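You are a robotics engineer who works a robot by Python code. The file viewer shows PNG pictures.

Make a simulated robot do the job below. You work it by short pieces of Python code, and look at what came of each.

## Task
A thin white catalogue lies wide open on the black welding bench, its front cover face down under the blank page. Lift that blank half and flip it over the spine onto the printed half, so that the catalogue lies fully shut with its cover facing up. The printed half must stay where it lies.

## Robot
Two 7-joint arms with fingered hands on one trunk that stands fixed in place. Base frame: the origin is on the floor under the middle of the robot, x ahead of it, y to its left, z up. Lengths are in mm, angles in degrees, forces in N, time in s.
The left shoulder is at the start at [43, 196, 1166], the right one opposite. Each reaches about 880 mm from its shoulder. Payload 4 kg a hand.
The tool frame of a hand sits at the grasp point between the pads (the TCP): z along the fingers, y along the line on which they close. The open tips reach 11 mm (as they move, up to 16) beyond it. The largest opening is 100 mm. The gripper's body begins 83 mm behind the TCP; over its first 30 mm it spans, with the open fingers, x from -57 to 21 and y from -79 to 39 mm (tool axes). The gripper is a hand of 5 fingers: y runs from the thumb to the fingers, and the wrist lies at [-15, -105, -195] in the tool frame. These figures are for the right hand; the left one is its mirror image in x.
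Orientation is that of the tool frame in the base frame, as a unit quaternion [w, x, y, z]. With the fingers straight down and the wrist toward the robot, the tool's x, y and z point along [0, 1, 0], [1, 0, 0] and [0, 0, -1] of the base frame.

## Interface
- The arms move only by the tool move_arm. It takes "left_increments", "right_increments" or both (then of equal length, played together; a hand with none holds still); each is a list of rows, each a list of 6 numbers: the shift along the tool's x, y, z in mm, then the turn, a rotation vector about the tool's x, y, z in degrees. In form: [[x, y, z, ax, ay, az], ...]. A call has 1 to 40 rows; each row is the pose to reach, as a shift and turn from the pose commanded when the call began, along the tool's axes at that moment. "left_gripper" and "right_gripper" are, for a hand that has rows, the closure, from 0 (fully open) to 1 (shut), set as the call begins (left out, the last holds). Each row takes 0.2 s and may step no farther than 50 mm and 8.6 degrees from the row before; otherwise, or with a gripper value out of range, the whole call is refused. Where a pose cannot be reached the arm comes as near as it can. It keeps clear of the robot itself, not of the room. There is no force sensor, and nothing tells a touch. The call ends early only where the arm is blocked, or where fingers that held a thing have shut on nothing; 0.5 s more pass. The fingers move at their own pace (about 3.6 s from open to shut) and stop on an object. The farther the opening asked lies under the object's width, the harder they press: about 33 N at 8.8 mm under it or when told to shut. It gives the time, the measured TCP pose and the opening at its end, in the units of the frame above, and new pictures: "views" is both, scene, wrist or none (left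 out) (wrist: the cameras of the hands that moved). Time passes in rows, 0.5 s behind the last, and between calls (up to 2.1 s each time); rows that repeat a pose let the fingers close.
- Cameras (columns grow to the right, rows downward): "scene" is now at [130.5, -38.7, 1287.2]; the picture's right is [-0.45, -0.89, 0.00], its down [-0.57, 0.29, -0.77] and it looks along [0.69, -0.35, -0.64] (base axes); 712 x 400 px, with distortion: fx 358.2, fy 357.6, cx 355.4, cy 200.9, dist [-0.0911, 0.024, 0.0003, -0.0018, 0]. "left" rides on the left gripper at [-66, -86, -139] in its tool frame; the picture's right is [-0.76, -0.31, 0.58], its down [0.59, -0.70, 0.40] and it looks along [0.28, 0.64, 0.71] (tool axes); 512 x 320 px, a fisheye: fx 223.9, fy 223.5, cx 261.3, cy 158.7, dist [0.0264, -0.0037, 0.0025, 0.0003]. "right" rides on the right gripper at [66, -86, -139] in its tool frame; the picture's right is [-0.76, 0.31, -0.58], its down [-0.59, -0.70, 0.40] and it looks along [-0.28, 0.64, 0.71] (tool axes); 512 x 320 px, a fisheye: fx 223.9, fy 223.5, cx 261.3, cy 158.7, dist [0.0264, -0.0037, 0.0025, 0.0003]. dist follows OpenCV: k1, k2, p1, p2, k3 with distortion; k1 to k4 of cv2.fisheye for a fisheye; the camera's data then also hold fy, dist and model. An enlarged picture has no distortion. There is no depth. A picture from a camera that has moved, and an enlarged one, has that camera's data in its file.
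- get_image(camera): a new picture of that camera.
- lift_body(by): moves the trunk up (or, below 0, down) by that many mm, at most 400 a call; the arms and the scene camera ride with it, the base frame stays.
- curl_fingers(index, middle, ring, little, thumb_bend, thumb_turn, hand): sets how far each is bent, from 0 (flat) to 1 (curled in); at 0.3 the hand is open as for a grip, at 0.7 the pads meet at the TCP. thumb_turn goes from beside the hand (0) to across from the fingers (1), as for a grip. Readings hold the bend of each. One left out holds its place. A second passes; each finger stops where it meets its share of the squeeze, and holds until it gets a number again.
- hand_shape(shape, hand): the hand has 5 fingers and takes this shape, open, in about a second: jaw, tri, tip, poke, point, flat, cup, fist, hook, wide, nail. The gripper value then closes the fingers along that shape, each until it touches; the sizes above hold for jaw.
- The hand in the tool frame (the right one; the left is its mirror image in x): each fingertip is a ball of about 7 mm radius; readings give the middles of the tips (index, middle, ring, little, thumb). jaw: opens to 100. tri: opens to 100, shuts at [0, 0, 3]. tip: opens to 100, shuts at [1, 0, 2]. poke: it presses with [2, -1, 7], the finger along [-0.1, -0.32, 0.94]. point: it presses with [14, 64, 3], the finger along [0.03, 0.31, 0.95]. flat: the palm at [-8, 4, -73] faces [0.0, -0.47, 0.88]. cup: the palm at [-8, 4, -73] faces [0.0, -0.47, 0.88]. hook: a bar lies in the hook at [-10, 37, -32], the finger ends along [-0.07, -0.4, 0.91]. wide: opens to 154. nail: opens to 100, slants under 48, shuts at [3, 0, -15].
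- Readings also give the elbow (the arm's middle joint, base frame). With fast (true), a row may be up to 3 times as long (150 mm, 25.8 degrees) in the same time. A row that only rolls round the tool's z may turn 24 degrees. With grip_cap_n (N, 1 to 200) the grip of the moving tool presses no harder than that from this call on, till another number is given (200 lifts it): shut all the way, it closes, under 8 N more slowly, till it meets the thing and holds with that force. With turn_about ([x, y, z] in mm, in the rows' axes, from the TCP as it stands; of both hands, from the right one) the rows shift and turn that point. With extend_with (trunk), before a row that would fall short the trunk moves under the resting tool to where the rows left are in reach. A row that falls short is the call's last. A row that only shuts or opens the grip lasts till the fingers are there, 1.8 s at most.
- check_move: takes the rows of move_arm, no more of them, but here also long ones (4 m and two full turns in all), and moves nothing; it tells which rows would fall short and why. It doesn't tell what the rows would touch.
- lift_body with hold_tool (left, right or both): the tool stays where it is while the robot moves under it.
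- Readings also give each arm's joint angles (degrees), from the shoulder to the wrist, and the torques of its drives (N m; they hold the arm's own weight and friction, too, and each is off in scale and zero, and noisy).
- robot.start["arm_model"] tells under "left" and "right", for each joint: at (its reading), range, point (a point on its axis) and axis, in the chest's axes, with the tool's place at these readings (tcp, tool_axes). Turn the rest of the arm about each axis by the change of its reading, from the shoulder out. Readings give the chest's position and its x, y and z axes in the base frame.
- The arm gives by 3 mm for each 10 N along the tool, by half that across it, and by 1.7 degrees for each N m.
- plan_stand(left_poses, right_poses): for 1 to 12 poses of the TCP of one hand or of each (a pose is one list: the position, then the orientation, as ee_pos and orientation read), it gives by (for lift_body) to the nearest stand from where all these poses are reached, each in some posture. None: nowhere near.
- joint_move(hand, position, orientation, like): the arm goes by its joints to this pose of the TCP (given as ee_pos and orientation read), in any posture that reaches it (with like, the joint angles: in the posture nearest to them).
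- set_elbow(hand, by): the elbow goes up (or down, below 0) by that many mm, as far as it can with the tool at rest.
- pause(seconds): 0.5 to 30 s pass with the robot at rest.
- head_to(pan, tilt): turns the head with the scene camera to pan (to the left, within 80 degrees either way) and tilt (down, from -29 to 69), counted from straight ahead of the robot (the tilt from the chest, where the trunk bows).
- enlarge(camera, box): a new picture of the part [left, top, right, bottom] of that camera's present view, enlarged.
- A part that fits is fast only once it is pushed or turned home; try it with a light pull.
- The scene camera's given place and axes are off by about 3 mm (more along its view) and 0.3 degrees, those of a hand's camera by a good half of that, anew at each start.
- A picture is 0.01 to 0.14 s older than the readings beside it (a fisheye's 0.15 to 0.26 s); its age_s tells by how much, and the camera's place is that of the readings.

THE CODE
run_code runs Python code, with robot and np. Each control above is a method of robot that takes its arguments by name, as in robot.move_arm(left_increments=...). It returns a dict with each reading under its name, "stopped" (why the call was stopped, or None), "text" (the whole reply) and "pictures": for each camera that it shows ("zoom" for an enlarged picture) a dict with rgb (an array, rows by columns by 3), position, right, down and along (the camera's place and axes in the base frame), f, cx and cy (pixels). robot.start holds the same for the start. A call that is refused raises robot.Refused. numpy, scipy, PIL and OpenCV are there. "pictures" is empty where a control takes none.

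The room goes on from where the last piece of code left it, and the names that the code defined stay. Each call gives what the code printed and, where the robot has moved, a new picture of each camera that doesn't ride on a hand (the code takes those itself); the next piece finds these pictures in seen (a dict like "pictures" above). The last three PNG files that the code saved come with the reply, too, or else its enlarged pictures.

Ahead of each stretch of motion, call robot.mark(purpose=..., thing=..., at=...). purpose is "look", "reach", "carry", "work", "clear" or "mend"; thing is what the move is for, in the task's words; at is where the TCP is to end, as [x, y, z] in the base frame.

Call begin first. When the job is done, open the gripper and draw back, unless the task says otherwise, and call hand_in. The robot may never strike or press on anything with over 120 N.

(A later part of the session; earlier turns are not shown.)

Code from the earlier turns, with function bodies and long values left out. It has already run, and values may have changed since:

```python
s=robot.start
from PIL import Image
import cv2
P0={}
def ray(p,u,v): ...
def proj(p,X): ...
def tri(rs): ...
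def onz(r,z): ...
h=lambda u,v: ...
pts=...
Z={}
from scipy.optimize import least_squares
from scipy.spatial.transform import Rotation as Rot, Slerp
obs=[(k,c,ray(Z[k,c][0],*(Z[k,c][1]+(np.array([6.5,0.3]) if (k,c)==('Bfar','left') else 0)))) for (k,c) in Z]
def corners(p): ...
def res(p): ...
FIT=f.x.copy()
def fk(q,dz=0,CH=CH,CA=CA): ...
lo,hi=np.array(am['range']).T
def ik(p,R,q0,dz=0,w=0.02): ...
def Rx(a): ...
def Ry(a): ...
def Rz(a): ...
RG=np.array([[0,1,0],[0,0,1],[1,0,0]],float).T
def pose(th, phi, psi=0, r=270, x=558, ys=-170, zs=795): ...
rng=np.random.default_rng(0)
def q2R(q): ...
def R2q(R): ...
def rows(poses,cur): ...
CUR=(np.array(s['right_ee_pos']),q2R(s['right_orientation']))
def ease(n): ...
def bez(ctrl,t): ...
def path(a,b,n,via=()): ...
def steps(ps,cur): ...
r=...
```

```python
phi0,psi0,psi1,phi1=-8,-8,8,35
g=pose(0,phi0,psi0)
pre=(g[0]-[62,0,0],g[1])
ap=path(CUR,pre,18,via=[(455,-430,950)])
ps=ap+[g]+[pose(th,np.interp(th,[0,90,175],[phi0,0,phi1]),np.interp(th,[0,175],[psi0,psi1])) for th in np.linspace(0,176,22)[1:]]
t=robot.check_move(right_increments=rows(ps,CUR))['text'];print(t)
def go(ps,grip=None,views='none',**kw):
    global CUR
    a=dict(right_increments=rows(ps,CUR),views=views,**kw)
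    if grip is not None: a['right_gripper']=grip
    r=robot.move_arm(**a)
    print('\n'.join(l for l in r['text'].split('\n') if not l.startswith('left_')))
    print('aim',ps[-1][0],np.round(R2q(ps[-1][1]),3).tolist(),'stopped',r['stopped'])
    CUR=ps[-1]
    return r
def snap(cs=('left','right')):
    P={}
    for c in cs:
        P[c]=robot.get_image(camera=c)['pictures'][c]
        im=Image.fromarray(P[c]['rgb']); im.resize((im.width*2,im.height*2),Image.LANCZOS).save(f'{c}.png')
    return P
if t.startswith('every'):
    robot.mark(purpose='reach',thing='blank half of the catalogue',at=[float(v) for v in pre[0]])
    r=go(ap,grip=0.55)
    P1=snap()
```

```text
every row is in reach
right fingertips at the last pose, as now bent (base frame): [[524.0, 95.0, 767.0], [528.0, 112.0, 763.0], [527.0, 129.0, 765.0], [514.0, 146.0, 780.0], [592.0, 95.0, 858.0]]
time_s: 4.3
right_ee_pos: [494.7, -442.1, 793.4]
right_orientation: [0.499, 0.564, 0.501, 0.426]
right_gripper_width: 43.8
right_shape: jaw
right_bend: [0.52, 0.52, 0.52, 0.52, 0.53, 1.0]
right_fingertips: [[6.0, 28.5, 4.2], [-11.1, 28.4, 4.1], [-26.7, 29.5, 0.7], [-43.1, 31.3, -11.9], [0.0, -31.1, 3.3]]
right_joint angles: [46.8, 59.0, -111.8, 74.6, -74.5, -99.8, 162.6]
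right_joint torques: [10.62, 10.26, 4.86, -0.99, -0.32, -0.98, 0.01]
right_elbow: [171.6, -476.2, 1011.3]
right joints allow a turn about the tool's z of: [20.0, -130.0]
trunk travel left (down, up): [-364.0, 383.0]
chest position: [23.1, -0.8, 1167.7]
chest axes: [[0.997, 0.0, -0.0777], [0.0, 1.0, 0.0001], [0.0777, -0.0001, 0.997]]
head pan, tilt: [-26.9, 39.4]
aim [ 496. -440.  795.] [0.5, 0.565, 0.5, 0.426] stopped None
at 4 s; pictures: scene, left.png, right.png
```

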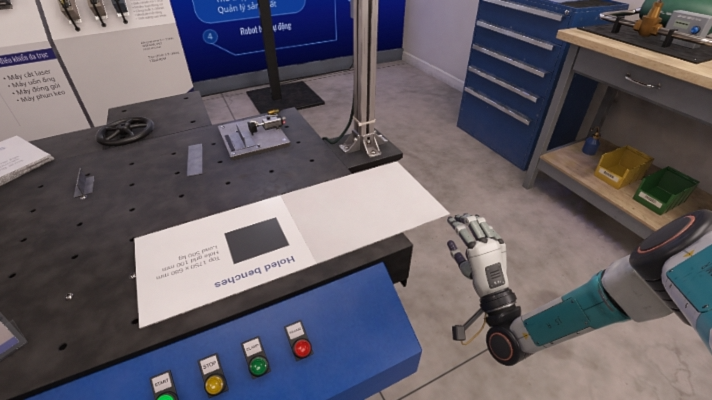

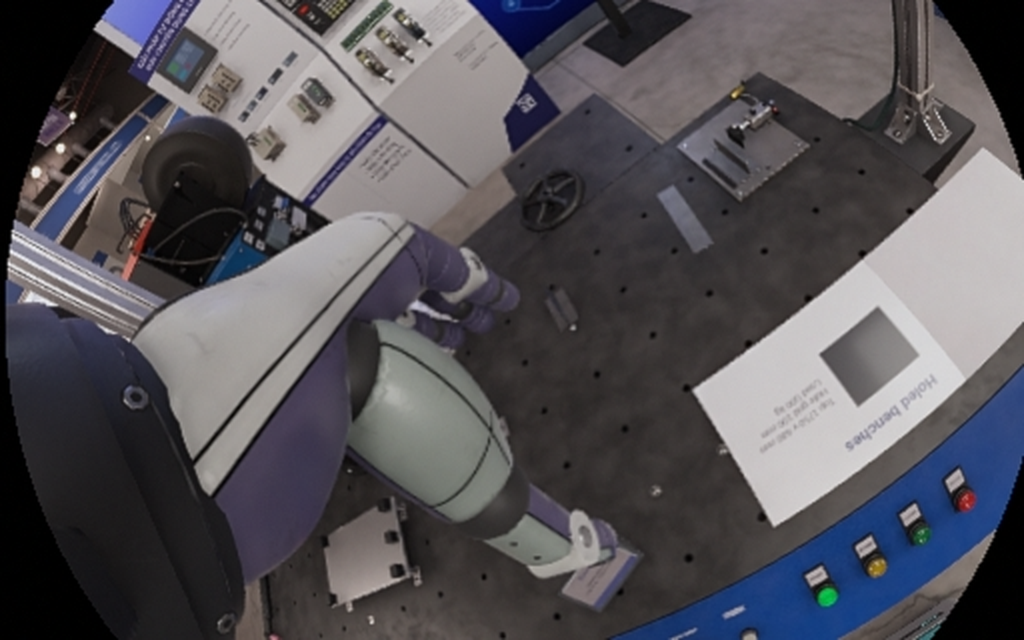

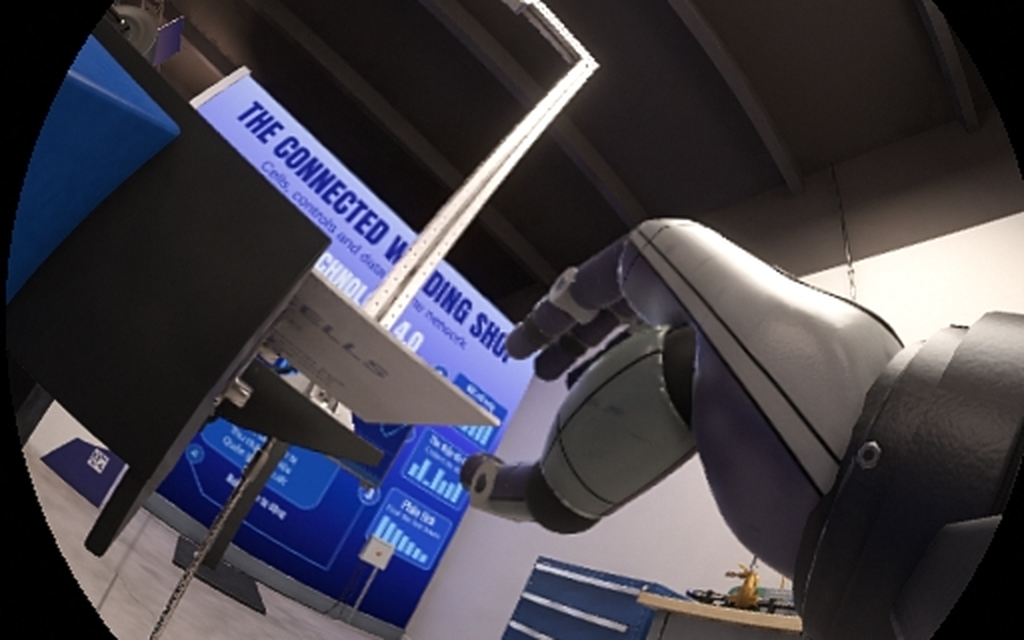

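```python
z1=robot.enlarge(camera='right',box=[140,110,270,240])['pictures']['zoom']
print({k:v for k,v in z1.items() if k!='rgb'})
im=Image.fromarray(z1['rgb']); im.resize((im.width*2,im.height*2),Image.LANCZOS).save('z1.png')
z2=robot.enlarge(camera='scene',box=[390,180,530,280])['pictures']['zoom']
im=Image.fromarray(z2['rgb']); im=np.array(im.resize((im.width*2,im.height*2),Image.LANCZOS))
Rm=q2R(r['right_orientation']);tips=np.array(r['right_ee_pos'])+np.array(r['right_fingertips'])@Rm.T
print(tips)
for u,v in proj(z2,tips): cv2.circle(im,(int(u*2+.5),int(v*2+.5)),3,(255,0,0),-1)
Image.fromarray(im).save('z2.png')
print(proj(z1,tips)*2)
```

```text
{'position': array([ 356.6, -358.8,  727.6]), 'right': array([-0.6, -0.7,  0.4]), 'down': array([ 0.2, -0.6, -0.7]), 'along': array([ 0.7, -0.4,  0.5]), 'f': 768.2, 'cx': 480.6, 'cy': 188.2, 'age_s': 0.25}
[[ 503.6 -436.7  820.9]
 [ 501.2 -453.6  821.2]
 [ 495.9 -468.6  823. ]
 [ 481.6 -483.2  826.9]
 [ 493.6 -442.6  762.1]]
[[ 939.9  474.6]
 [1042.6  551.7]
 [1151.   604.1]
 [1313.9  634.2]
 [ 802.9  950.6]]
at 4 s; pictures: z1.png, z2.png
```

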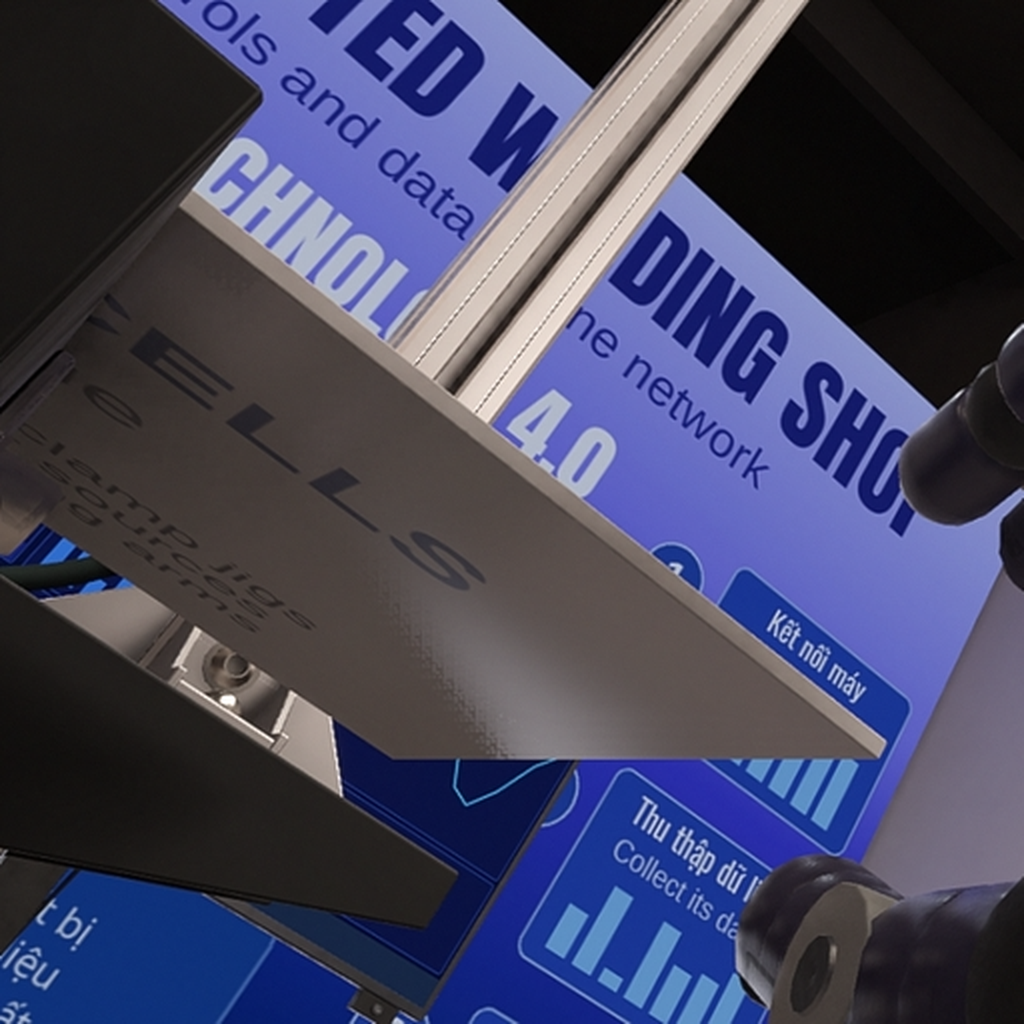

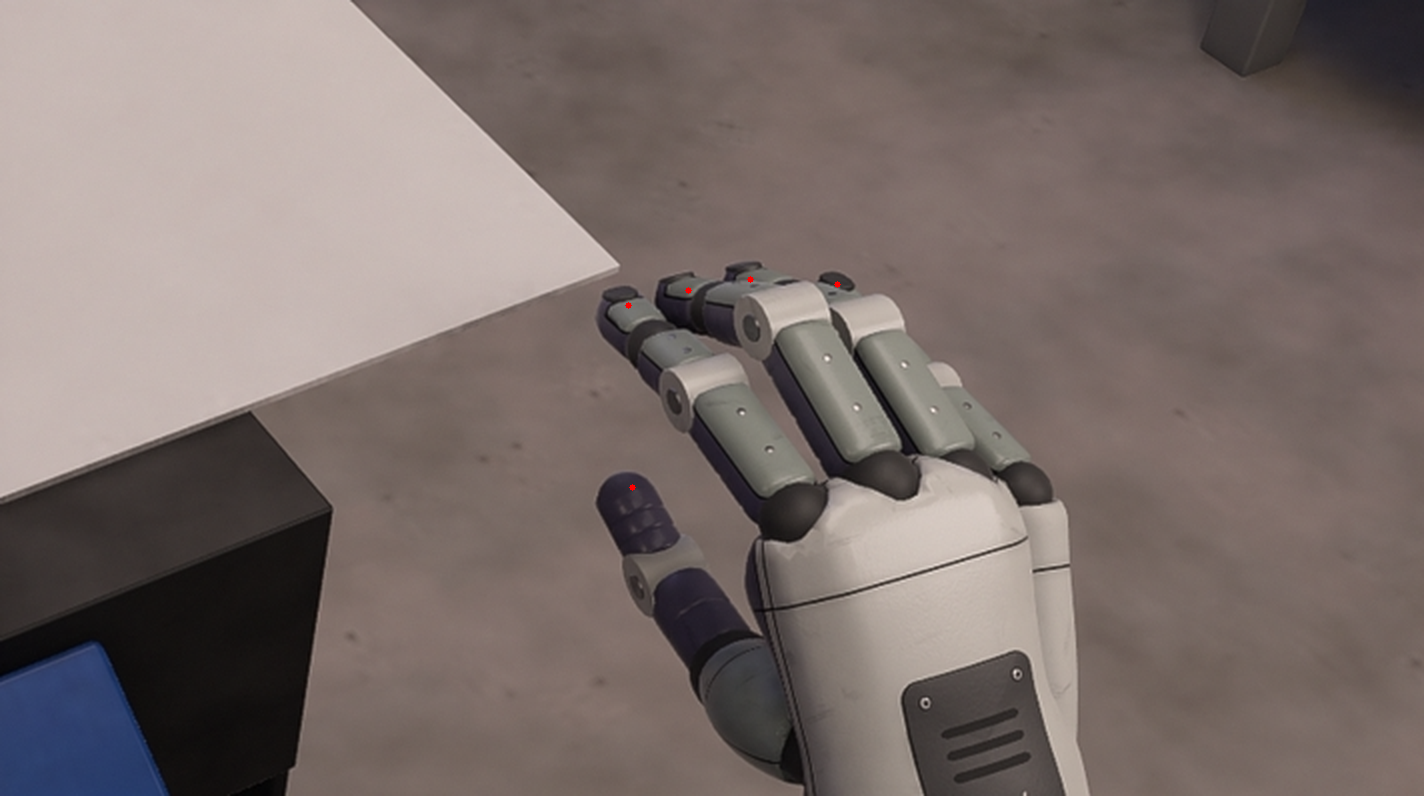

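```python
rt=ray(z1,*h(887,741));rb=ray(z1,*h(880,758));rf=ray(z1,*h(391,758))
X,e=tri([rt,ray(Z['Bnear','right'][0],*Z['Bnear','right'][1]),ray(Z['Bnear','scene'][0],*Z['Bnear','scene'][1]),ray(z2,*h(620,267))]);print('Bnear top',X,e)
print('bottom',rb[0]+rb[1]*(X[0]-rb[0][0])/rb[1][0],'top',rt[0]+rt[1]*(X[0]-rt[0][0])/rt[1][0])
re=ray(z1,*h(193,191));print('edge at bench',re[0]+re[1]*(X[0]-re[0][0])/re[1][0])
print('Bfar bottom',tri([rf,ray(Z['Bfar','right'][0],*Z['Bfar','right'][1]),ray(Z['Bfar','scene'][0],*Z['Bfar','scene'][1])]))
print('bench corner',tri([ray(z1,*h(264,95)),ray(z2,*h(331,508)),ray(P0['right'],*h(309,471))]))
obs+= [('Bnear','right2',rt),('Bfar','right2',(rf[0]+[0,0,3],rf[1]))]
cams=['scene','left','right','right2']
f=least_squares(res,np.r_[646,-170,797,0,210,297,np.zeros(24)],x_scale='jac')
print(f.x[:6],np.degrees(f.x[3]),np.sqrt(np.diag(np.linalg.inv(f.jac.T@f.jac)))[:6],f.cost);print(corners(f.x))
print(np.array(res(f.x))[:39].reshape(-1,3).tolist())
for zz in (795,797):
  for c in ['scene','left','right']:
    print(zz,c,[onz(ray(Z[k,c][0],*Z[k,c][1]),zz)[:2] for k in ['PLfar','PLnear','Bfar','Bnear'] if (k,c) in Z],[onz(ray(P0[c],*h(*pts[k][c])),zz)[:2] for k in ['Sfar','Snear']])
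```

```text
Bnear top [ 535.9 -465.4  800. ] [2.5, 4.1, 2.3, 2.6]
bottom [ 535.9 -466.   800.1] top [ 535.9 -465.8  802.7]
edge at bench [ 535.9 -352.7  802.6]
Bfar bottom (array([ 747.3, -467.3,  806.2]), [1.3, 2.4, 2.9])
bench corner (array([ 500.8, -349.7,  797.2]), [3.7, 3.7, 2.9])
[ 645.6 -170.3  800.2    0.   213.   299.2] 0.1302669144162723 [1.5 1.3 1.6 0.  0.7 0.8] 89.09822336837652
{'PLfar': array([751.5, 129.1, 800.2]), 'PLnear': array([538.5, 128.7, 800.2]), 'Bfar': array([ 752.8, -469.3,  800.2]), 'Bnear': array([ 539.8, -469.8,  800.2])}
[[0.43212031206052437, -1.7018875130950637, -0.04271236137117932], [1.1525378652814984, -0.08811554978647797, 0.4439962388582051], [2.699520754884031, -0.23013841557252757, 1.3758307980562703], [-1.008556540647695, 1.9940488994800245, -0.1425391940133263], [-0.47339160145733394, -0.17820085934943922, -0.027363471719817838], [-2.856099986244492, -0.6173250225165382, -1.0642247106338956], [-2.1919923765548583, -2.3119845626862996, -0.7242390967717093], [-0.9281023070830833, 0.22084515515877598, -0.5735214737120512], [-1.5973739791417094, -0.3898338893337794, -0.7995246235710518], [2.845801623888192, 1.6676541978651236, 0.8722516005490614], [1.7795133668411076, 0.99880421320265, 0.126461265955843], [0.9576141103398439, 1.6936494647157296, 0.12838459656756246], [-0.973393514315603, -3.449428325058806, 0.07101576160842679]]
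795 scene [array([757.8, 132.3]), array([538.3, 130.2]), array([ 758.1, -473.4]), array([ 537.9, -467. ])] [array([ 758.7, -170.6]), array([ 540. , -167.8])]
795 left [array([754.3, 128.8]), array([538.1, 128. ]), array([ 760.4, -480.3])] [array([ 753.1, -176. ]), array([ 540. , -171.8])]
795 right [array([756.7, 133.2]), array([542.2, 129.3]), array([ 755.1, -472.8]), array([ 539.7, -470.2])] [array([ 757.6, -169.4]), array([ 544.2, -168.8])]
797 scene [array([755.3, 131.6]), array([536.7, 129.6]), array([ 755.5, -471.7]), array([ 536.2, -465.2])] [array([ 756.2, -170.1]), array([ 538.4, -167.3])]
797 left [array([753.5, 128.6]), array([538.1, 127.8]), array([ 759.6, -478.4])] [array([ 752.3, -175.1]), array([ 539.9, -170.9])]
797 right [array([755.6, 131.8]), array([541.7, 127.9]), array([ 754. , -472.3]), array([ 539.2, -469.7])] [array([ 756.5, -169.8]), array([ 543.7, -169.2])]
at 4 s; pictures: none, as the robot has not moved
```

```python
CUR=(CUR[0]+0.5*(np.array(r['right_ee_pos'])-CUR[0]),CUR[1])
G=dict(r=268,x=554,ys=-169,zs=803)
g=pose(0,phi0,psi0,**G)
ap=path(CUR,g,4)+[g]*2
sw=[pose(th,np.interp(th,[0,90,155,175],[phi0,0,12,42]),np.interp(th,[0,150],[psi0,psi1]),**G) for th in np.linspace(0,176,30)[1:]]
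t=robot.check_move(right_increments=rows(ap+sw,CUR))['text'];print(t)
if t.startswith('every'):
    robot.mark(purpose='reach',thing='blank half of the catalogue',at=[float(v) for v in g[0]])
    r=go(ap,grip=0.92)
    P2=snap(['right'])
    z1=robot.enlarge(camera='right',box=[190,130,330,270])['pictures']['zoom']
    im=Image.fromarray(z1['rgb']); im.resize((im.width*2,im.height*2),Image.LANCZOS).save('z1.png')
    z2=robot.enlarge(camera='scene',box=[370,170,510,270])['pictures']['zoom']
    Image.fromarray(z2['rgb']).save('z2.png')
```

```text
right hand would fall short: row 35 (row 35: the arm would meet the robot's body; short by 12.0 mm and 151.0 degrees; another posture of the arm reaches the last pose; with extend_with the robot looks for a place from which the rows are in reach)
right fingertips at the last pose, as now bent (base frame): [[536.0, 93.0, 797.0], [538.0, 110.0, 796.0], [537.0, 127.0, 797.0], [528.0, 143.0, 805.0], [576.0, 96.0, 842.0]]
at 4 s; pictures: scene
```

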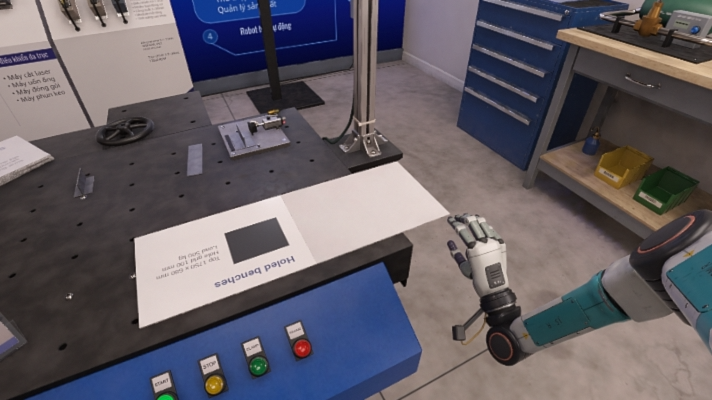

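```python
for rr in (268,250):
  for ps1 in (8,18,28):
    for ph1 in (30,42,52):
        G=dict(r=rr,x=554,ys=-169,zs=803)
        g=pose(0,phi0,psi0,**G)
        ap=path(CUR,g,4)
        sw=[pose(th,np.interp(th,[0,90,155,174],[phi0,0,12,ph1]),np.interp(th,[0,150],[psi0,ps1]),**G) for th in np.linspace(0,174,30)[1:]]
        e=sw[-1]; sw[-1]=(e[0]+[12,0,0],e[1])
        sw+=[(e[0]+[-20,0,0],e[1]),(e[0]+[-60,-10,20],e[1])]
        print(rr,ps1,ph1,robot.check_move(right_increments=rows(ap+sw,CUR))['text'].split('\n')[0][:140])
```

```text
268 8 30 every row is in reach
268 8 42 every row is in reach
268 8 52 right hand would fall short: row 33, 34, 35 (row 33: the arm would meet the robot's body; short by 14.0 mm and 159.0 degrees; another postur
268 18 30 every row is in reach
268 18 42 right hand would fall short: row 33, 34, 35 (row 33: the arm would meet the robot's body; short by 13.0 mm and 151.0 degrees; another postur
268 18 52 right hand would fall short: row 33, 34, 35 (row 33: the arm would meet the robot's body; short by 13.0 mm and 153.0 degrees; another postur
268 28 30 right hand would fall short: row 33, 34, 35 (row 33: the arm would meet the robot's body; short by 13.0 mm and 149.0 degrees; another postur
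268 28 42 right hand would fall short: row 33, 34, 35 (row 33: the arm would meet the robot's body; short by 13.0 mm and 151.0 degrees; another postur
268 28 52 right hand would fall short: row 33, 34, 35 (row 33: the arm would meet the robot's body; short by 13.0 mm and 150.0 degrees; another postur
250 8 30 every row is in reach
250 8 42 every row is in reach
250 8 52 right hand would fall short: row 33, 34, 35 (row 33: the arm would meet the robot's body; short by 13.0 mm and 160.0 degrees; another postur
250 18 30 every row is in reach
250 18 42 right hand would fall short: row 33, 34, 35 (row 33: the arm would meet the robot's body; short by 12.0 mm and 144.0 degrees; another postur
250 18 52 right hand would fall short: row 33, 34, 35 (row 33: the arm would meet the robot's body; short by 12.0 mm and 148.0 degrees; another postur
250 28 30 right hand would fall short: row 33, 34, 35 (row 33: the arm would meet the robot's body; short by 11.0 mm and 142.0 degrees; another postur
250 28 42 right hand would fall short: row 33, 34, 35 (row 33: the arm would meet the robot's body; short by 12.0 mm and 145.0 degrees; another postur
250 28 52 right hand would fall short: row 33, 34, 35 (row 33: the arm would meet the robot's body; short by 12.0 mm and 146.0 degrees; another postur
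at 4 s; pictures: scene
```

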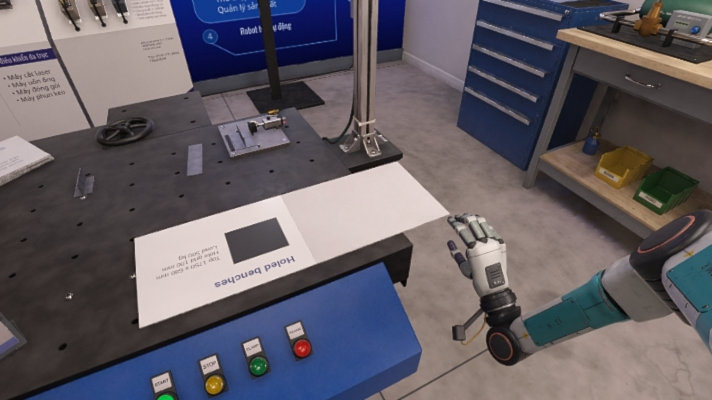

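```python
G=dict(r=260,x=554,ys=-169,zs=803)
q=np.array(r['right_joint angles'])
for th in np.linspace(0,174,30):
    q,e=ik(*pose(th,np.interp(th,[0,90,155,174],[phi0,0,12,42]),np.interp(th,[0,150],[psi0,0]),**G),q)
    if round(th)%18==0 or th>170: print(round(th),q,round(e,1),fk(q)[2][3],fk(q)[2][5])
for rr in (268,250):
  for ps1 in (-16,-8,0):
    for ph1 in (35,42,50):
        G=dict(r=rr,x=554,ys=-169,zs=803)
        g=pose(0,phi0,psi0,**G)
        ap=path(CUR,g,4)
        sw=[pose(th,np.interp(th,[0,90,155,174],[phi0,0,12,ph1]),np.interp(th,[0,150],[psi0,ps1]),**G) for th in np.linspace(0,174,30)[1:]]
        e=sw[-1]; sw[-1]=(e[0]+[12,0,0],e[1])
        sw+=[(e[0]+[-20,0,0],e[1]),(e[0]+[-60,-10,20],e[1])]
        print(rr,ps1,ph1,robot.check_move(right_increments=rows(ap+sw,CUR))['text'].split('\n')[0][:140])
```

```text
0 [  50.8   54.2 -110.1   69.2  -72.4  -93.6  162.5] 0.0 [ 197.1 -458.9 1004. ] [ 346.2 -416.7  725.9]
18 [  60.7   65.2 -112.8   84.2  -83.4  -87.6  143.5] 0.0 [ 176.6 -497.  1062.1] [ 348.2 -433.3  801.7]
36 [  70.2   74.4 -112.6   98.2  -92.6  -74.   125.8] 0.0 [ 146.3 -520.1 1106.5] [ 350.5 -426.7  880.8]
54 [  78.2   80.1 -109.9  111.   -96.   -55.5  108.3] 0.0 [ 123.5 -530.1 1131.5] [ 353.  -396.6  956. ]
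72 [  84.5   80.1 -106.5  121.7  -86.8  -36.5   84.1] 0.0 [ 127.6 -530.  1142.3] [ 355.6 -344.5 1020.2]
90 [  96.5   72.5 -111.9  129.   -51.9  -27.7   40.1] 0.0 [ 173.  -515.8 1159.3] [ 358.5 -274.2 1067.1]
108 [ 114.    55.4 -127.5  130.9  -22.4  -34.8   11.6] 0.0 [ 251.2 -465.8 1220.3] [ 365.  -197.  1093.2]
126 [ 121.5   32.8 -134.8  127.5   -2.9  -42.3    0.9] 0.0 [ 319.5 -365.1 1283.3] [ 372.2 -112.7 1096.7]
144 [ 123.7   10.1 -139.3  119.    15.9  -43.4   -6.2] 0.0 [ 351.6 -238.  1312.8] [ 380.1  -28.1 1075.2]
162 [ 125.5   -9.8 -147.   103.7   48.1  -24.1  -27.7] 0.0 [ 343.  -122.2 1317.3] [ 415.8   39.1 1052.7]
174 [ 108.9   -4.2 -132.8   83.2  102.   -42.1  -97.8] 0.0 [ 377.6 -149.9 1231.1] [ 479.6   82.8 1039.3]
268 -16 35 every row is in reach
268 -16 42 every row is in reach
268 -16 50 every row is in reach
268 -8 35 every row is in reach
268 -8 42 every row is in reach
268 -8 50 every row is in reach
268 0 35 every row is in reach
268 0 42 every row is in reach
268 0 50 every row is in reach
250 -16 35 every row is in reach
250 -16 42 every row is in reach
250 -16 50 every row is in reach
250 -8 35 every row is in reach
250 -8 42 every row is in reach
250 -8 50 every row is in reach
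250 0 35 every row is in reach
250 0 42 every row is in reach
250 0 50 every row is in reach
at 4 s; pictures: scene
```

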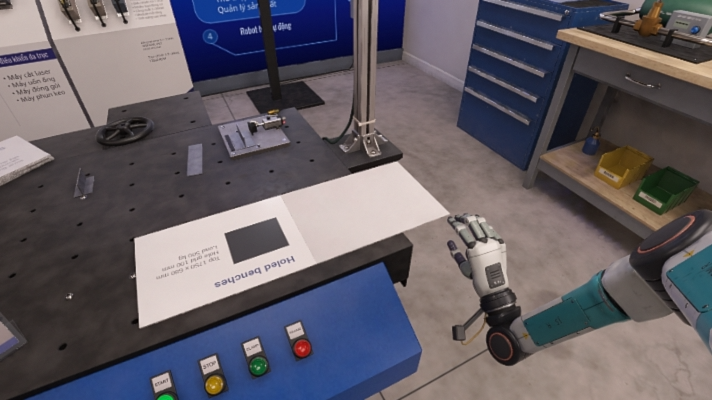

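```python
G=dict(r=265,x=554,ys=-169,zs=803)
g=pose(0,phi0,psi0,**G)
ap=path(CUR,g,5)
robot.mark(purpose='reach',thing='blank half of the catalogue',at=[float(v) for v in g[0]])
r=go(ap,grip=0.92)
P2=snap(['right'])
z1=robot.enlarge(camera='right',box=[190,130,330,270])['pictures']['zoom']
im=Image.fromarray(z1['rgb']); im.resize((im.width*2,im.height*2),Image.LANCZOS).save('z1.png')
z2=robot.enlarge(camera='scene',box=[370,170,510,270])['pictures']['zoom']
Image.fromarray(z2['rgb']).save('z2.png')
```

```text
time_s: 5.8
right_ee_pos: [553.9, -435.0, 803.8]
right_orientation: [0.499, 0.564, 0.501, 0.426]
right_gripper_width: 11.3
right_shape: jaw
right_bend: [0.68, 0.67, 0.66, 0.65, 0.67, 1.0]
right_fingertips: [[6.6, 10.6, 3.1], [-10.9, 10.9, 4.9], [-27.5, 12.2, 0.8], [-43.0, 13.8, -11.2], [0.4, -9.6, 1.2]]
right_joint angles: [49.9, 54.7, -108.8, 68.5, -73.2, -92.9, 163.4]
right_joint torques: [12.53, 9.1, 5.36, -0.58, -0.41, -1.08, -0.05]
right_elbow: [191.6, -460.5, 1002.8]
right joints allow a turn about the tool's z of: [20.0, -130.0]
trunk travel left (down, up): [-364.0, 383.0]
chest position: [23.1, -0.9, 1167.7]
chest axes: [[0.997, 0.0, -0.0777], [0.0, 1.0, 0.0001], [0.0777, -0.0001, 0.997]]
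head pan, tilt: [-26.9, 39.4]
aim [ 554. -434.  803.] [0.5, 0.565, 0.5, 0.426] stopped None
at 6 s; pictures: scene, right.png, z1.png, z2.png
```

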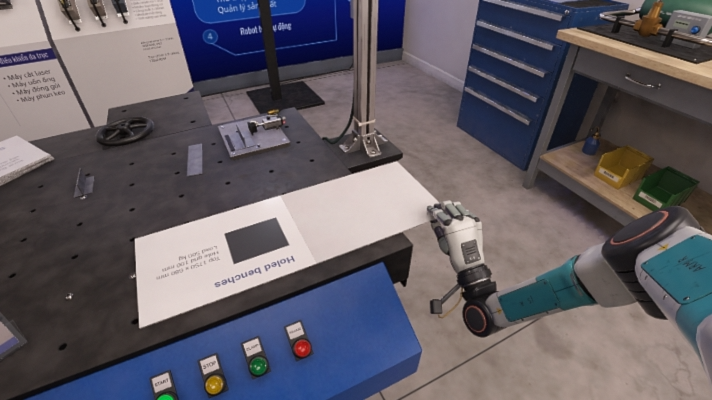

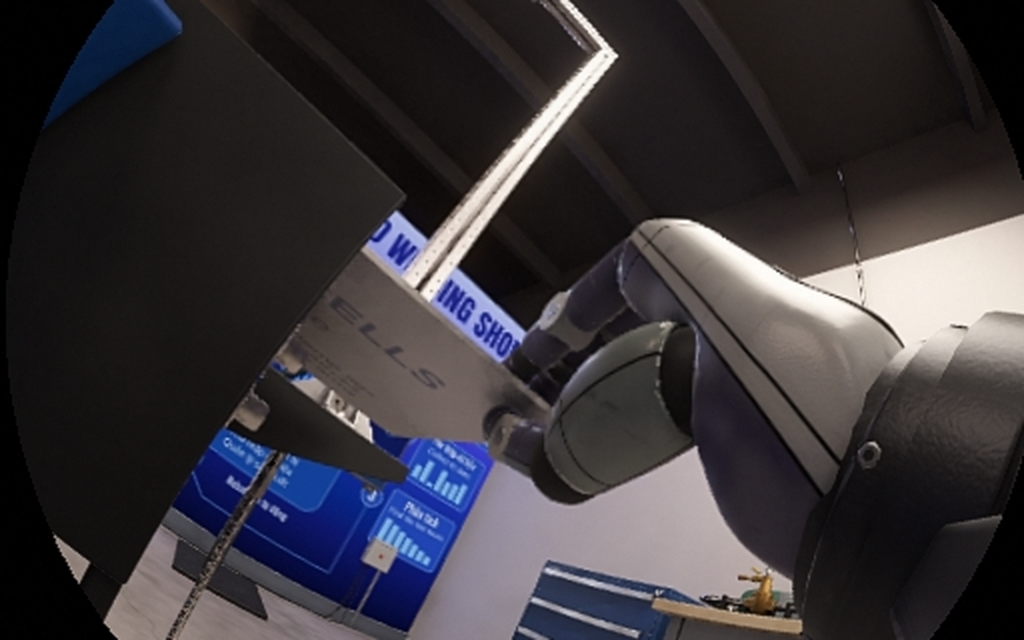

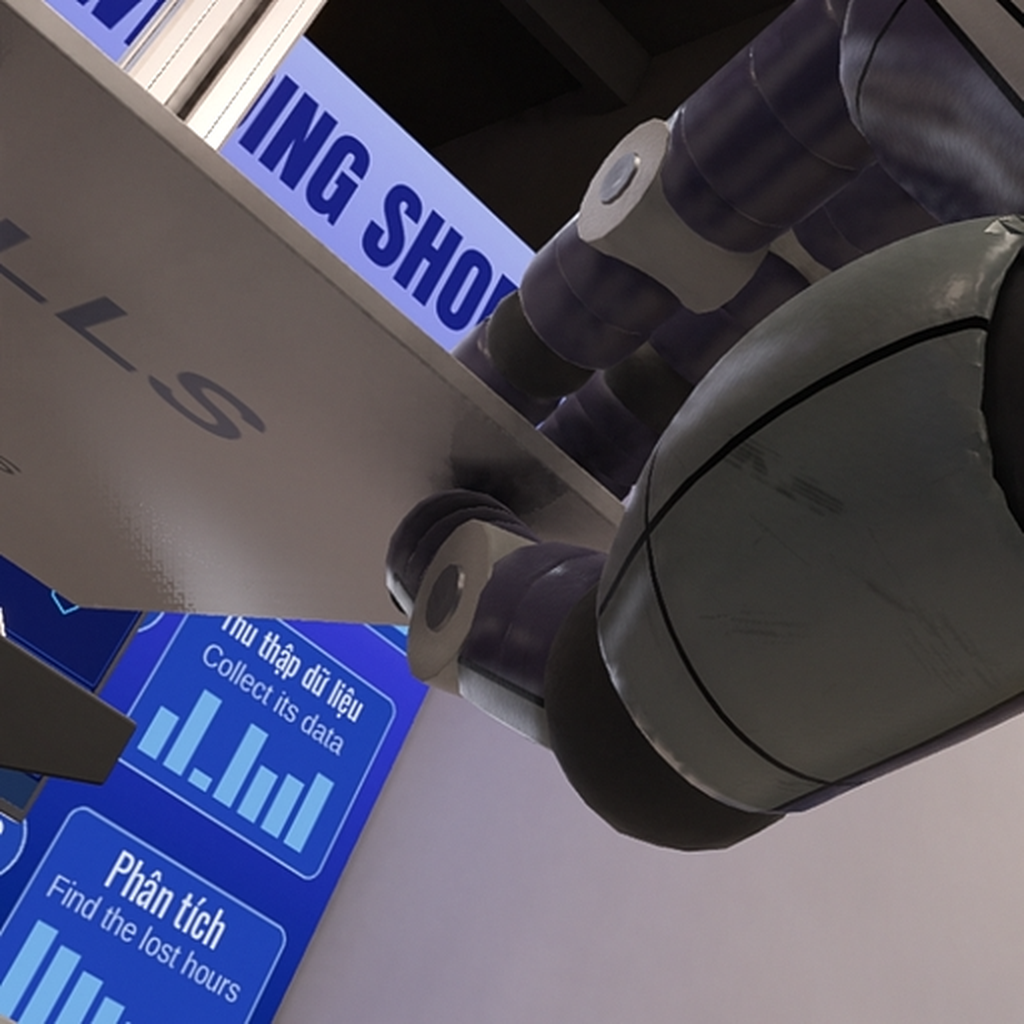

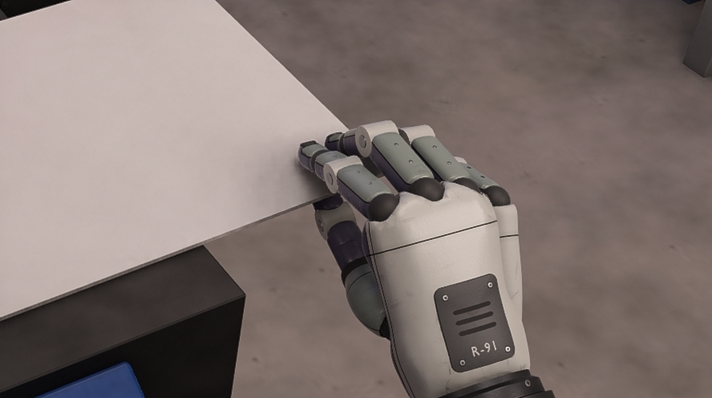

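```python
def sp(th): return pose(th,np.interp(th,[0,90,160],[phi0,0,12]),psi0,**G)
def printed_shift():
    out=[]
    for k in ['PLfar','PLnear']:
        for c in ['scene','left']:
            u,v=h(*pts[k][c]);W,H=(712,400) if c=='scene' else (512,320);hw,hh=(59,33) if c=='scene' else (30,30)
            z=robot.enlarge(camera=c,box=[int(max(0,u-hw)),int(max(0,v-hh)),int(min(W,u+hw)),int(min(H,v+hh))])['pictures']['zoom']
            X0=onz(ray(Z[k,c][0],*Z[k,c][1]),802.5)
            cs=cv2.cornerSubPix(cv2.cvtColor(z['rgb'],cv2.COLOR_RGB2GRAY),np.array([proj(z,X0)],np.float32),(20,20),(-1,-1),(3,100,1e-3))[0,0]
            print(k,c,'shift',onz(ray(z,*cs),802.5)-X0)
sw=[sp(70*t) for t in ease(14)]
print(steps(sw,CUR))
t=robot.check_move(right_increments=rows(sw+[sp(a) for a in range(76,161,6)],CUR))['text'];print(t)
if t.startswith('every'):
    robot.mark(purpose='work',thing='blank half of the catalogue',at=[float(v) for v in sw[-1][0]])
    r=go(sw)
    printed_shift()
    P3=snap()
```

```text
(np.float64(34.42818466725633), np.float64(7.478308458905441))
every row is in reach
right fingertips at the last pose, as now bent (base frame): [[555.0, 79.0, 880.0], [553.0, 95.0, 886.0], [548.0, 109.0, 892.0], [534.0, 122.0, 897.0], [557.0, 77.0, 902.0]]
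time_s: 9.0
right_ee_pos: [553.3, -258.1, 1053.1]
right_orientation: [0.742, 0.141, 0.648, 0.1]
right_gripper_width: 8.5
right_shape: jaw
right_bend: [0.67, 0.67, 0.67, 0.67, 0.67, 1.0]
right_fingertips: [[6.6, 10.6, 3.1], [-10.9, 10.9, 4.9], [-27.9, 11.0, 0.1], [-42.8, 13.4, -11.2], [0.0, -12.0, 2.2]]
right_joint angles: [84.4, 79.9, -108.5, 121.0, -88.5, -42.5, 83.9]
right_joint torques: [10.95, 2.64, 8.89, 0.88, -0.35, -1.14, 0.07]
right_elbow: [130.0, -528.7, 1142.1]
right joints allow a turn about the tool's z of: [280.0, -30.0]
trunk travel left (down, up): [-364.0, 383.0]
chest position: [23.2, -0.9, 1166.9]
chest axes: [[0.9969, 0.0, -0.0781], [0.0, 1.0, 0.0001], [0.0781, -0.0001, 0.9969]]
head pan, tilt: [-26.9, 39.4]
aim [ 554.  -259.6 1052. ] [0.741, 0.141, 0.648, 0.102] stopped None
PLfar scene shift [-6.2 -1.2  0. ]
PLfar left shift [-0.9  0.4  0. ]
PLnear scene shift [1.3 1.2 0. ]
PLnear left shift [1.5 1.1 0. ]
at 9 s; pictures: scene, left.png, right.png
```

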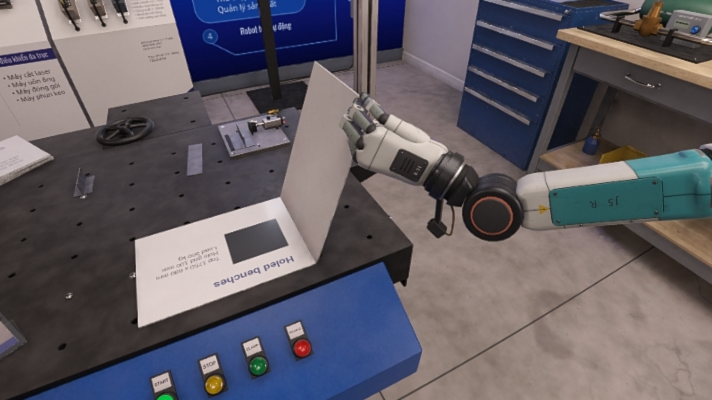

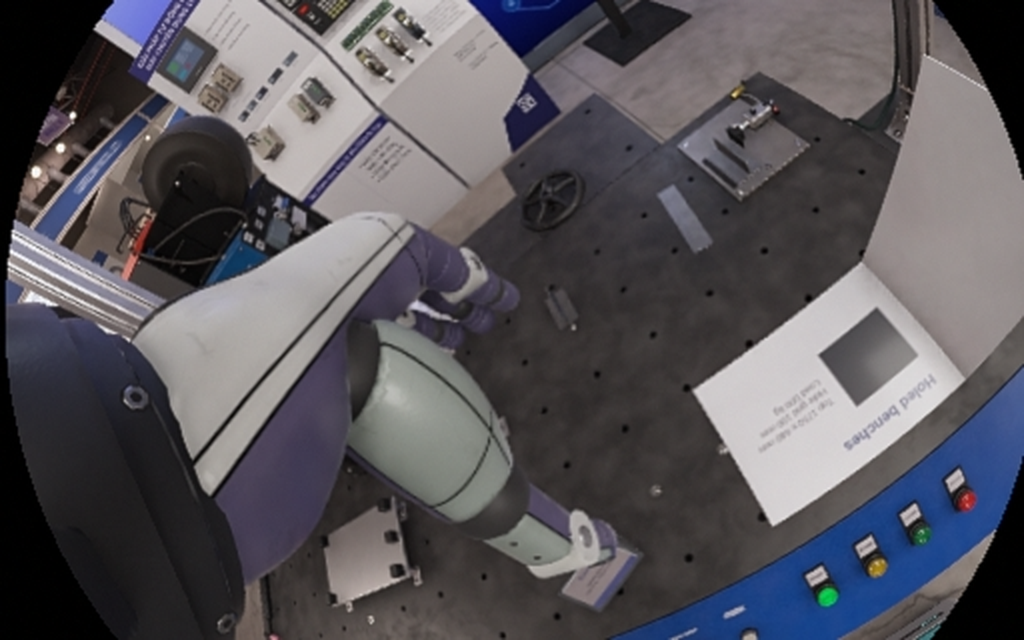

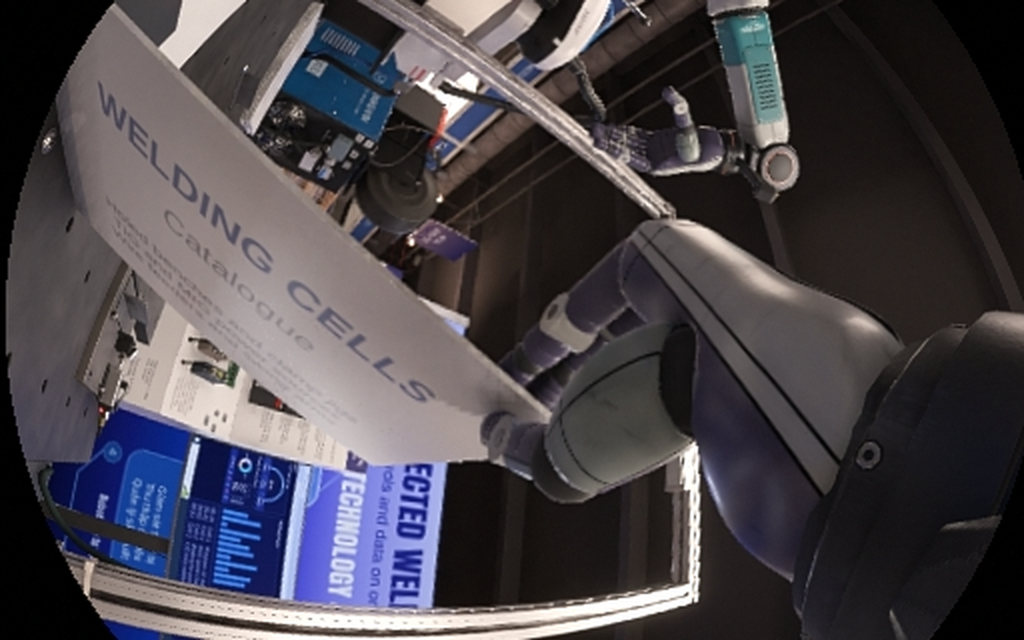

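```python
sw=[sp(70+90*t) for t in ease(19)]
print(steps(sw,CUR))
t=robot.check_move(right_increments=rows(sw,CUR))['text'];print(t)
if t.startswith('every'):
    robot.mark(purpose='work',thing='blank half of the catalogue',at=[float(v) for v in sw[-1][0]])
    r=go(sw)
    P4=snap()
    z1=robot.enlarge(camera='right',box=[190,130,330,270])['pictures']['zoom']
    im=Image.fromarray(z1['rgb']); im.resize((im.width*2,im.height*2),Image.LANCZOS).save('z1.png')
```

```text
(np.float64(32.811373263425736), np.float64(7.202123070996254))
every row is in reach
right fingertips at the last pose, as now bent (base frame): [[555.0, 79.0, 880.0], [553.0, 95.0, 886.0], [547.0, 110.0, 893.0], [534.0, 122.0, 898.0], [559.0, 77.0, 904.0]]
time_s: 13.3
right_ee_pos: [554.1, 80.6, 893.9]
right_orientation: [0.574, -0.486, 0.58, -0.312]
right_gripper_width: 8.3
right_shape: jaw
right_bend: [0.67, 0.67, 0.67, 0.67, 0.67, 1.0]
right_fingertips: [[6.6, 10.6, 3.1], [-11.1, 11.7, 3.8], [-27.5, 12.3, -0.1], [-42.8, 13.4, -11.2], [0.0, -12.0, 2.2]]
right_joint angles: [105.2, 10.9, -126.6, 110.2, 27.3, -51.5, -43.8]
right_joint torques: [19.03, 1.55, 8.09, -1.76, -0.94, -0.33, -0.02]
right_elbow: [381.6, -237.9, 1212.3]
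right joints allow a turn about the tool's z of: [110.0, -130.0]
trunk travel left (down, up): [-364.0, 383.0]
chest position: [24.2, 0.4, 1166.0]
chest axes: [[0.9969, 0.0001, -0.0786], [-0.0001, 1.0, -0.0001], [0.0786, 0.0001, 0.9969]]
head pan, tilt: [-26.9, 39.4]
aim [554.   80.  893.6] [0.576, -0.487, 0.58, -0.31] stopped None
at 13 s; pictures: scene, left.png, right.png, z1.png
```

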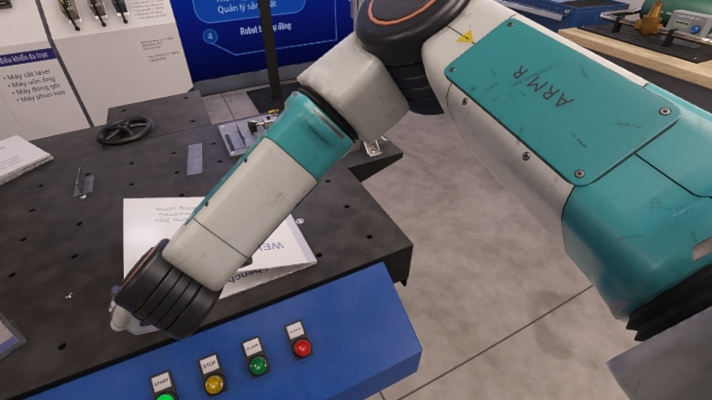

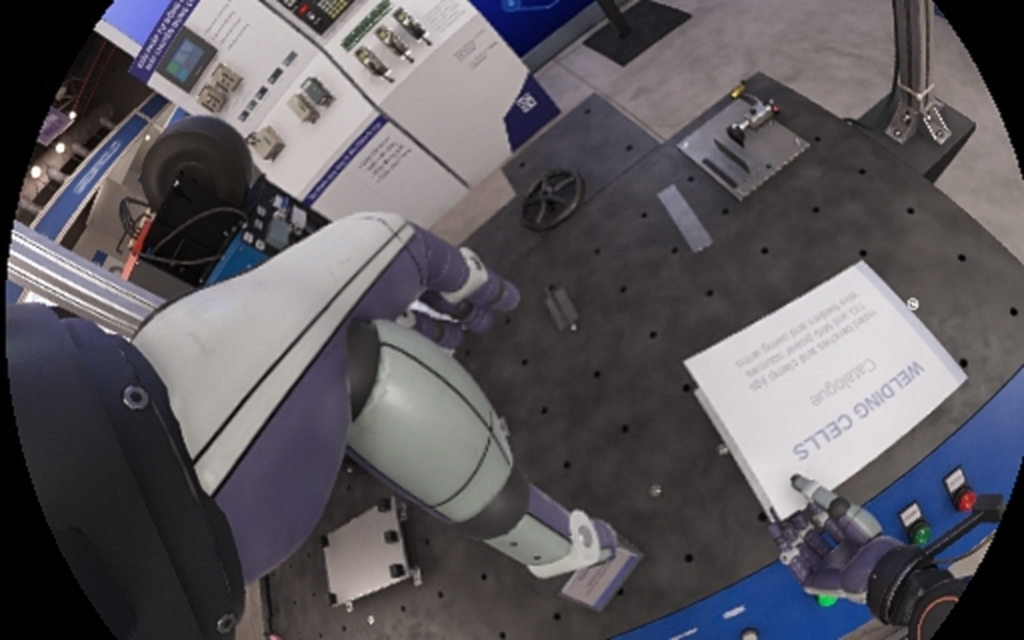

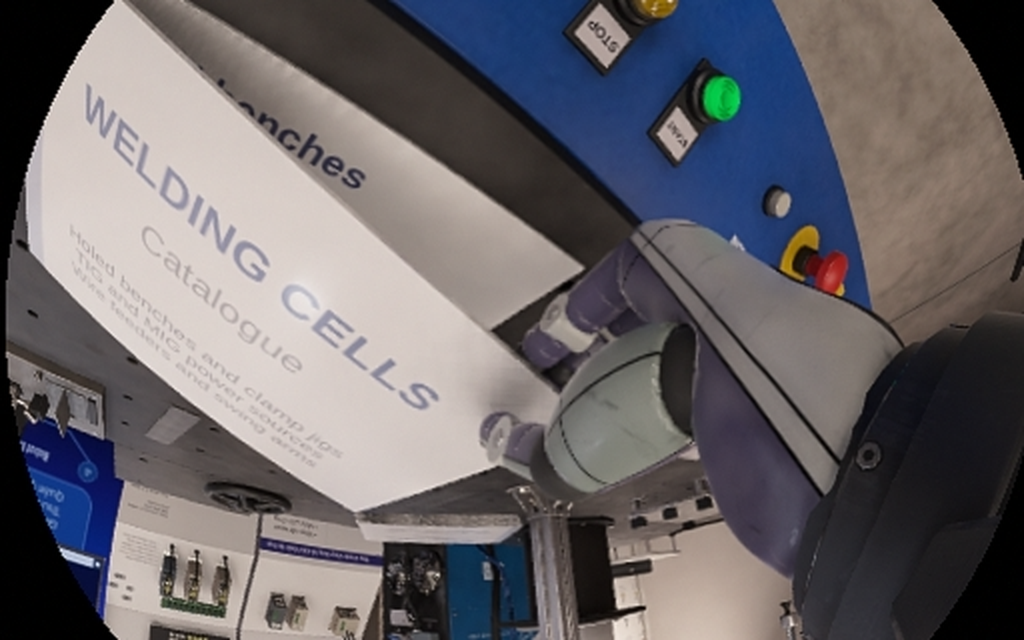

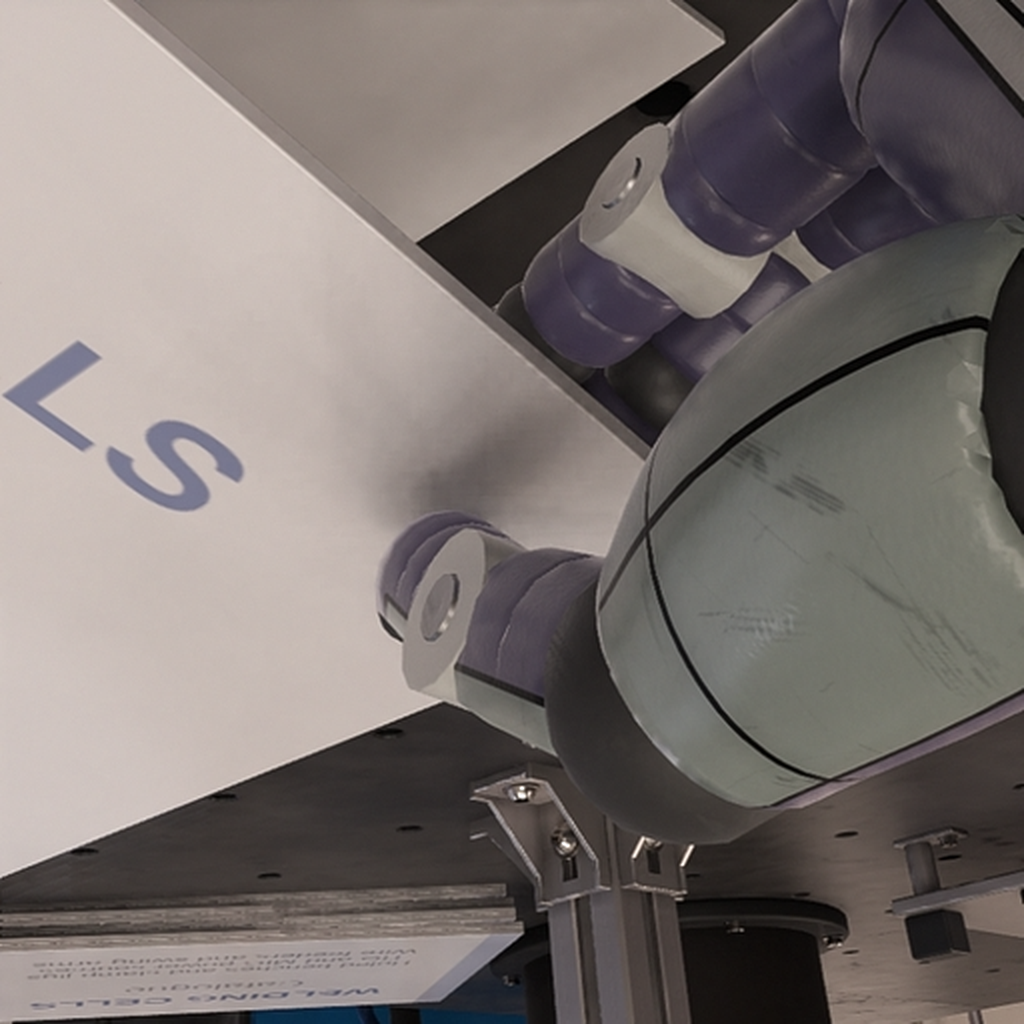

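```python
pm,Rm=np.array(r['right_ee_pos']),q2R(r['right_orientation'])
pg,Rg=np.array([553.9,-435.0,803.8]),q2R([0.499,0.564,0.501,0.426])
tt=lambda ry,p,R:(R.T@(ry[0]-p),R.T@ry[1])
print('index PIP side',tri([tt(ray(z1,*h(623,183)),pm,Rm),tt(ray(z2,333,181),pg,Rg)]))
print('index DIP',tri([tt(ray(z1,*h(545,338)),pm,Rm),tt(ray(z2,319,160),pg,Rg)]))
for nm,uv,xt in [('index PIP',(333,181),17),('middle PIP',(364,141),-2),('index MCP',(382,209),8),('middle MCP',(426,196),-11)]:
    o,d=tt(ray(z2,*uv),pg,Rg);print(nm,o+d*(xt-o[0])/d[0])
print('printed near corner',onz(ray(z1,*h(724,43)),802.5))
print('estop',[onz(ray(P4['right'],*h(832,272)),zz) for zz in (770,790)])
print('tips',pm+np.array(r['right_fingertips'])@Rm.T)
n=Rx(-159.2)@np.array([0,0,1.])
for uv in [(150,0),(650,447)]:
    o,d=ray(z1,*h(*uv));print('edge',o+d*((np.array([0,-169,802.6])-o)@n)/(d@n))
```

```text
index PIP side (array([ 17. ,  15.6, -38. ]), [1.0, 1.0])
index DIP (array([  9.3,  11.4, -13.9]), [2.7, 2.7])
index PIP [ 17.   14.4 -36. ]
middle PIP [ -2.   30.4 -31.4]
index MCP [  8.   15.1 -67. ]
middle MCP [-11.   21.9 -74.1]
printed near corner [538.4 131.1 802.5]
estop [array([406.5, 322.9, 770. ]), array([410.4, 286.9, 790. ])]
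tips [[555.8  78.6 881.3]
 [553.9  95.5 886.6]
 [547.8 110.  892.6]
 [534.8 122.3 898.7]
 [558.7  77.  904.6]]
edge [531.2  16.  872.9]
edge [530.1  81.6 897.8]
at 13 s; pictures: none, as the robot has not moved
```

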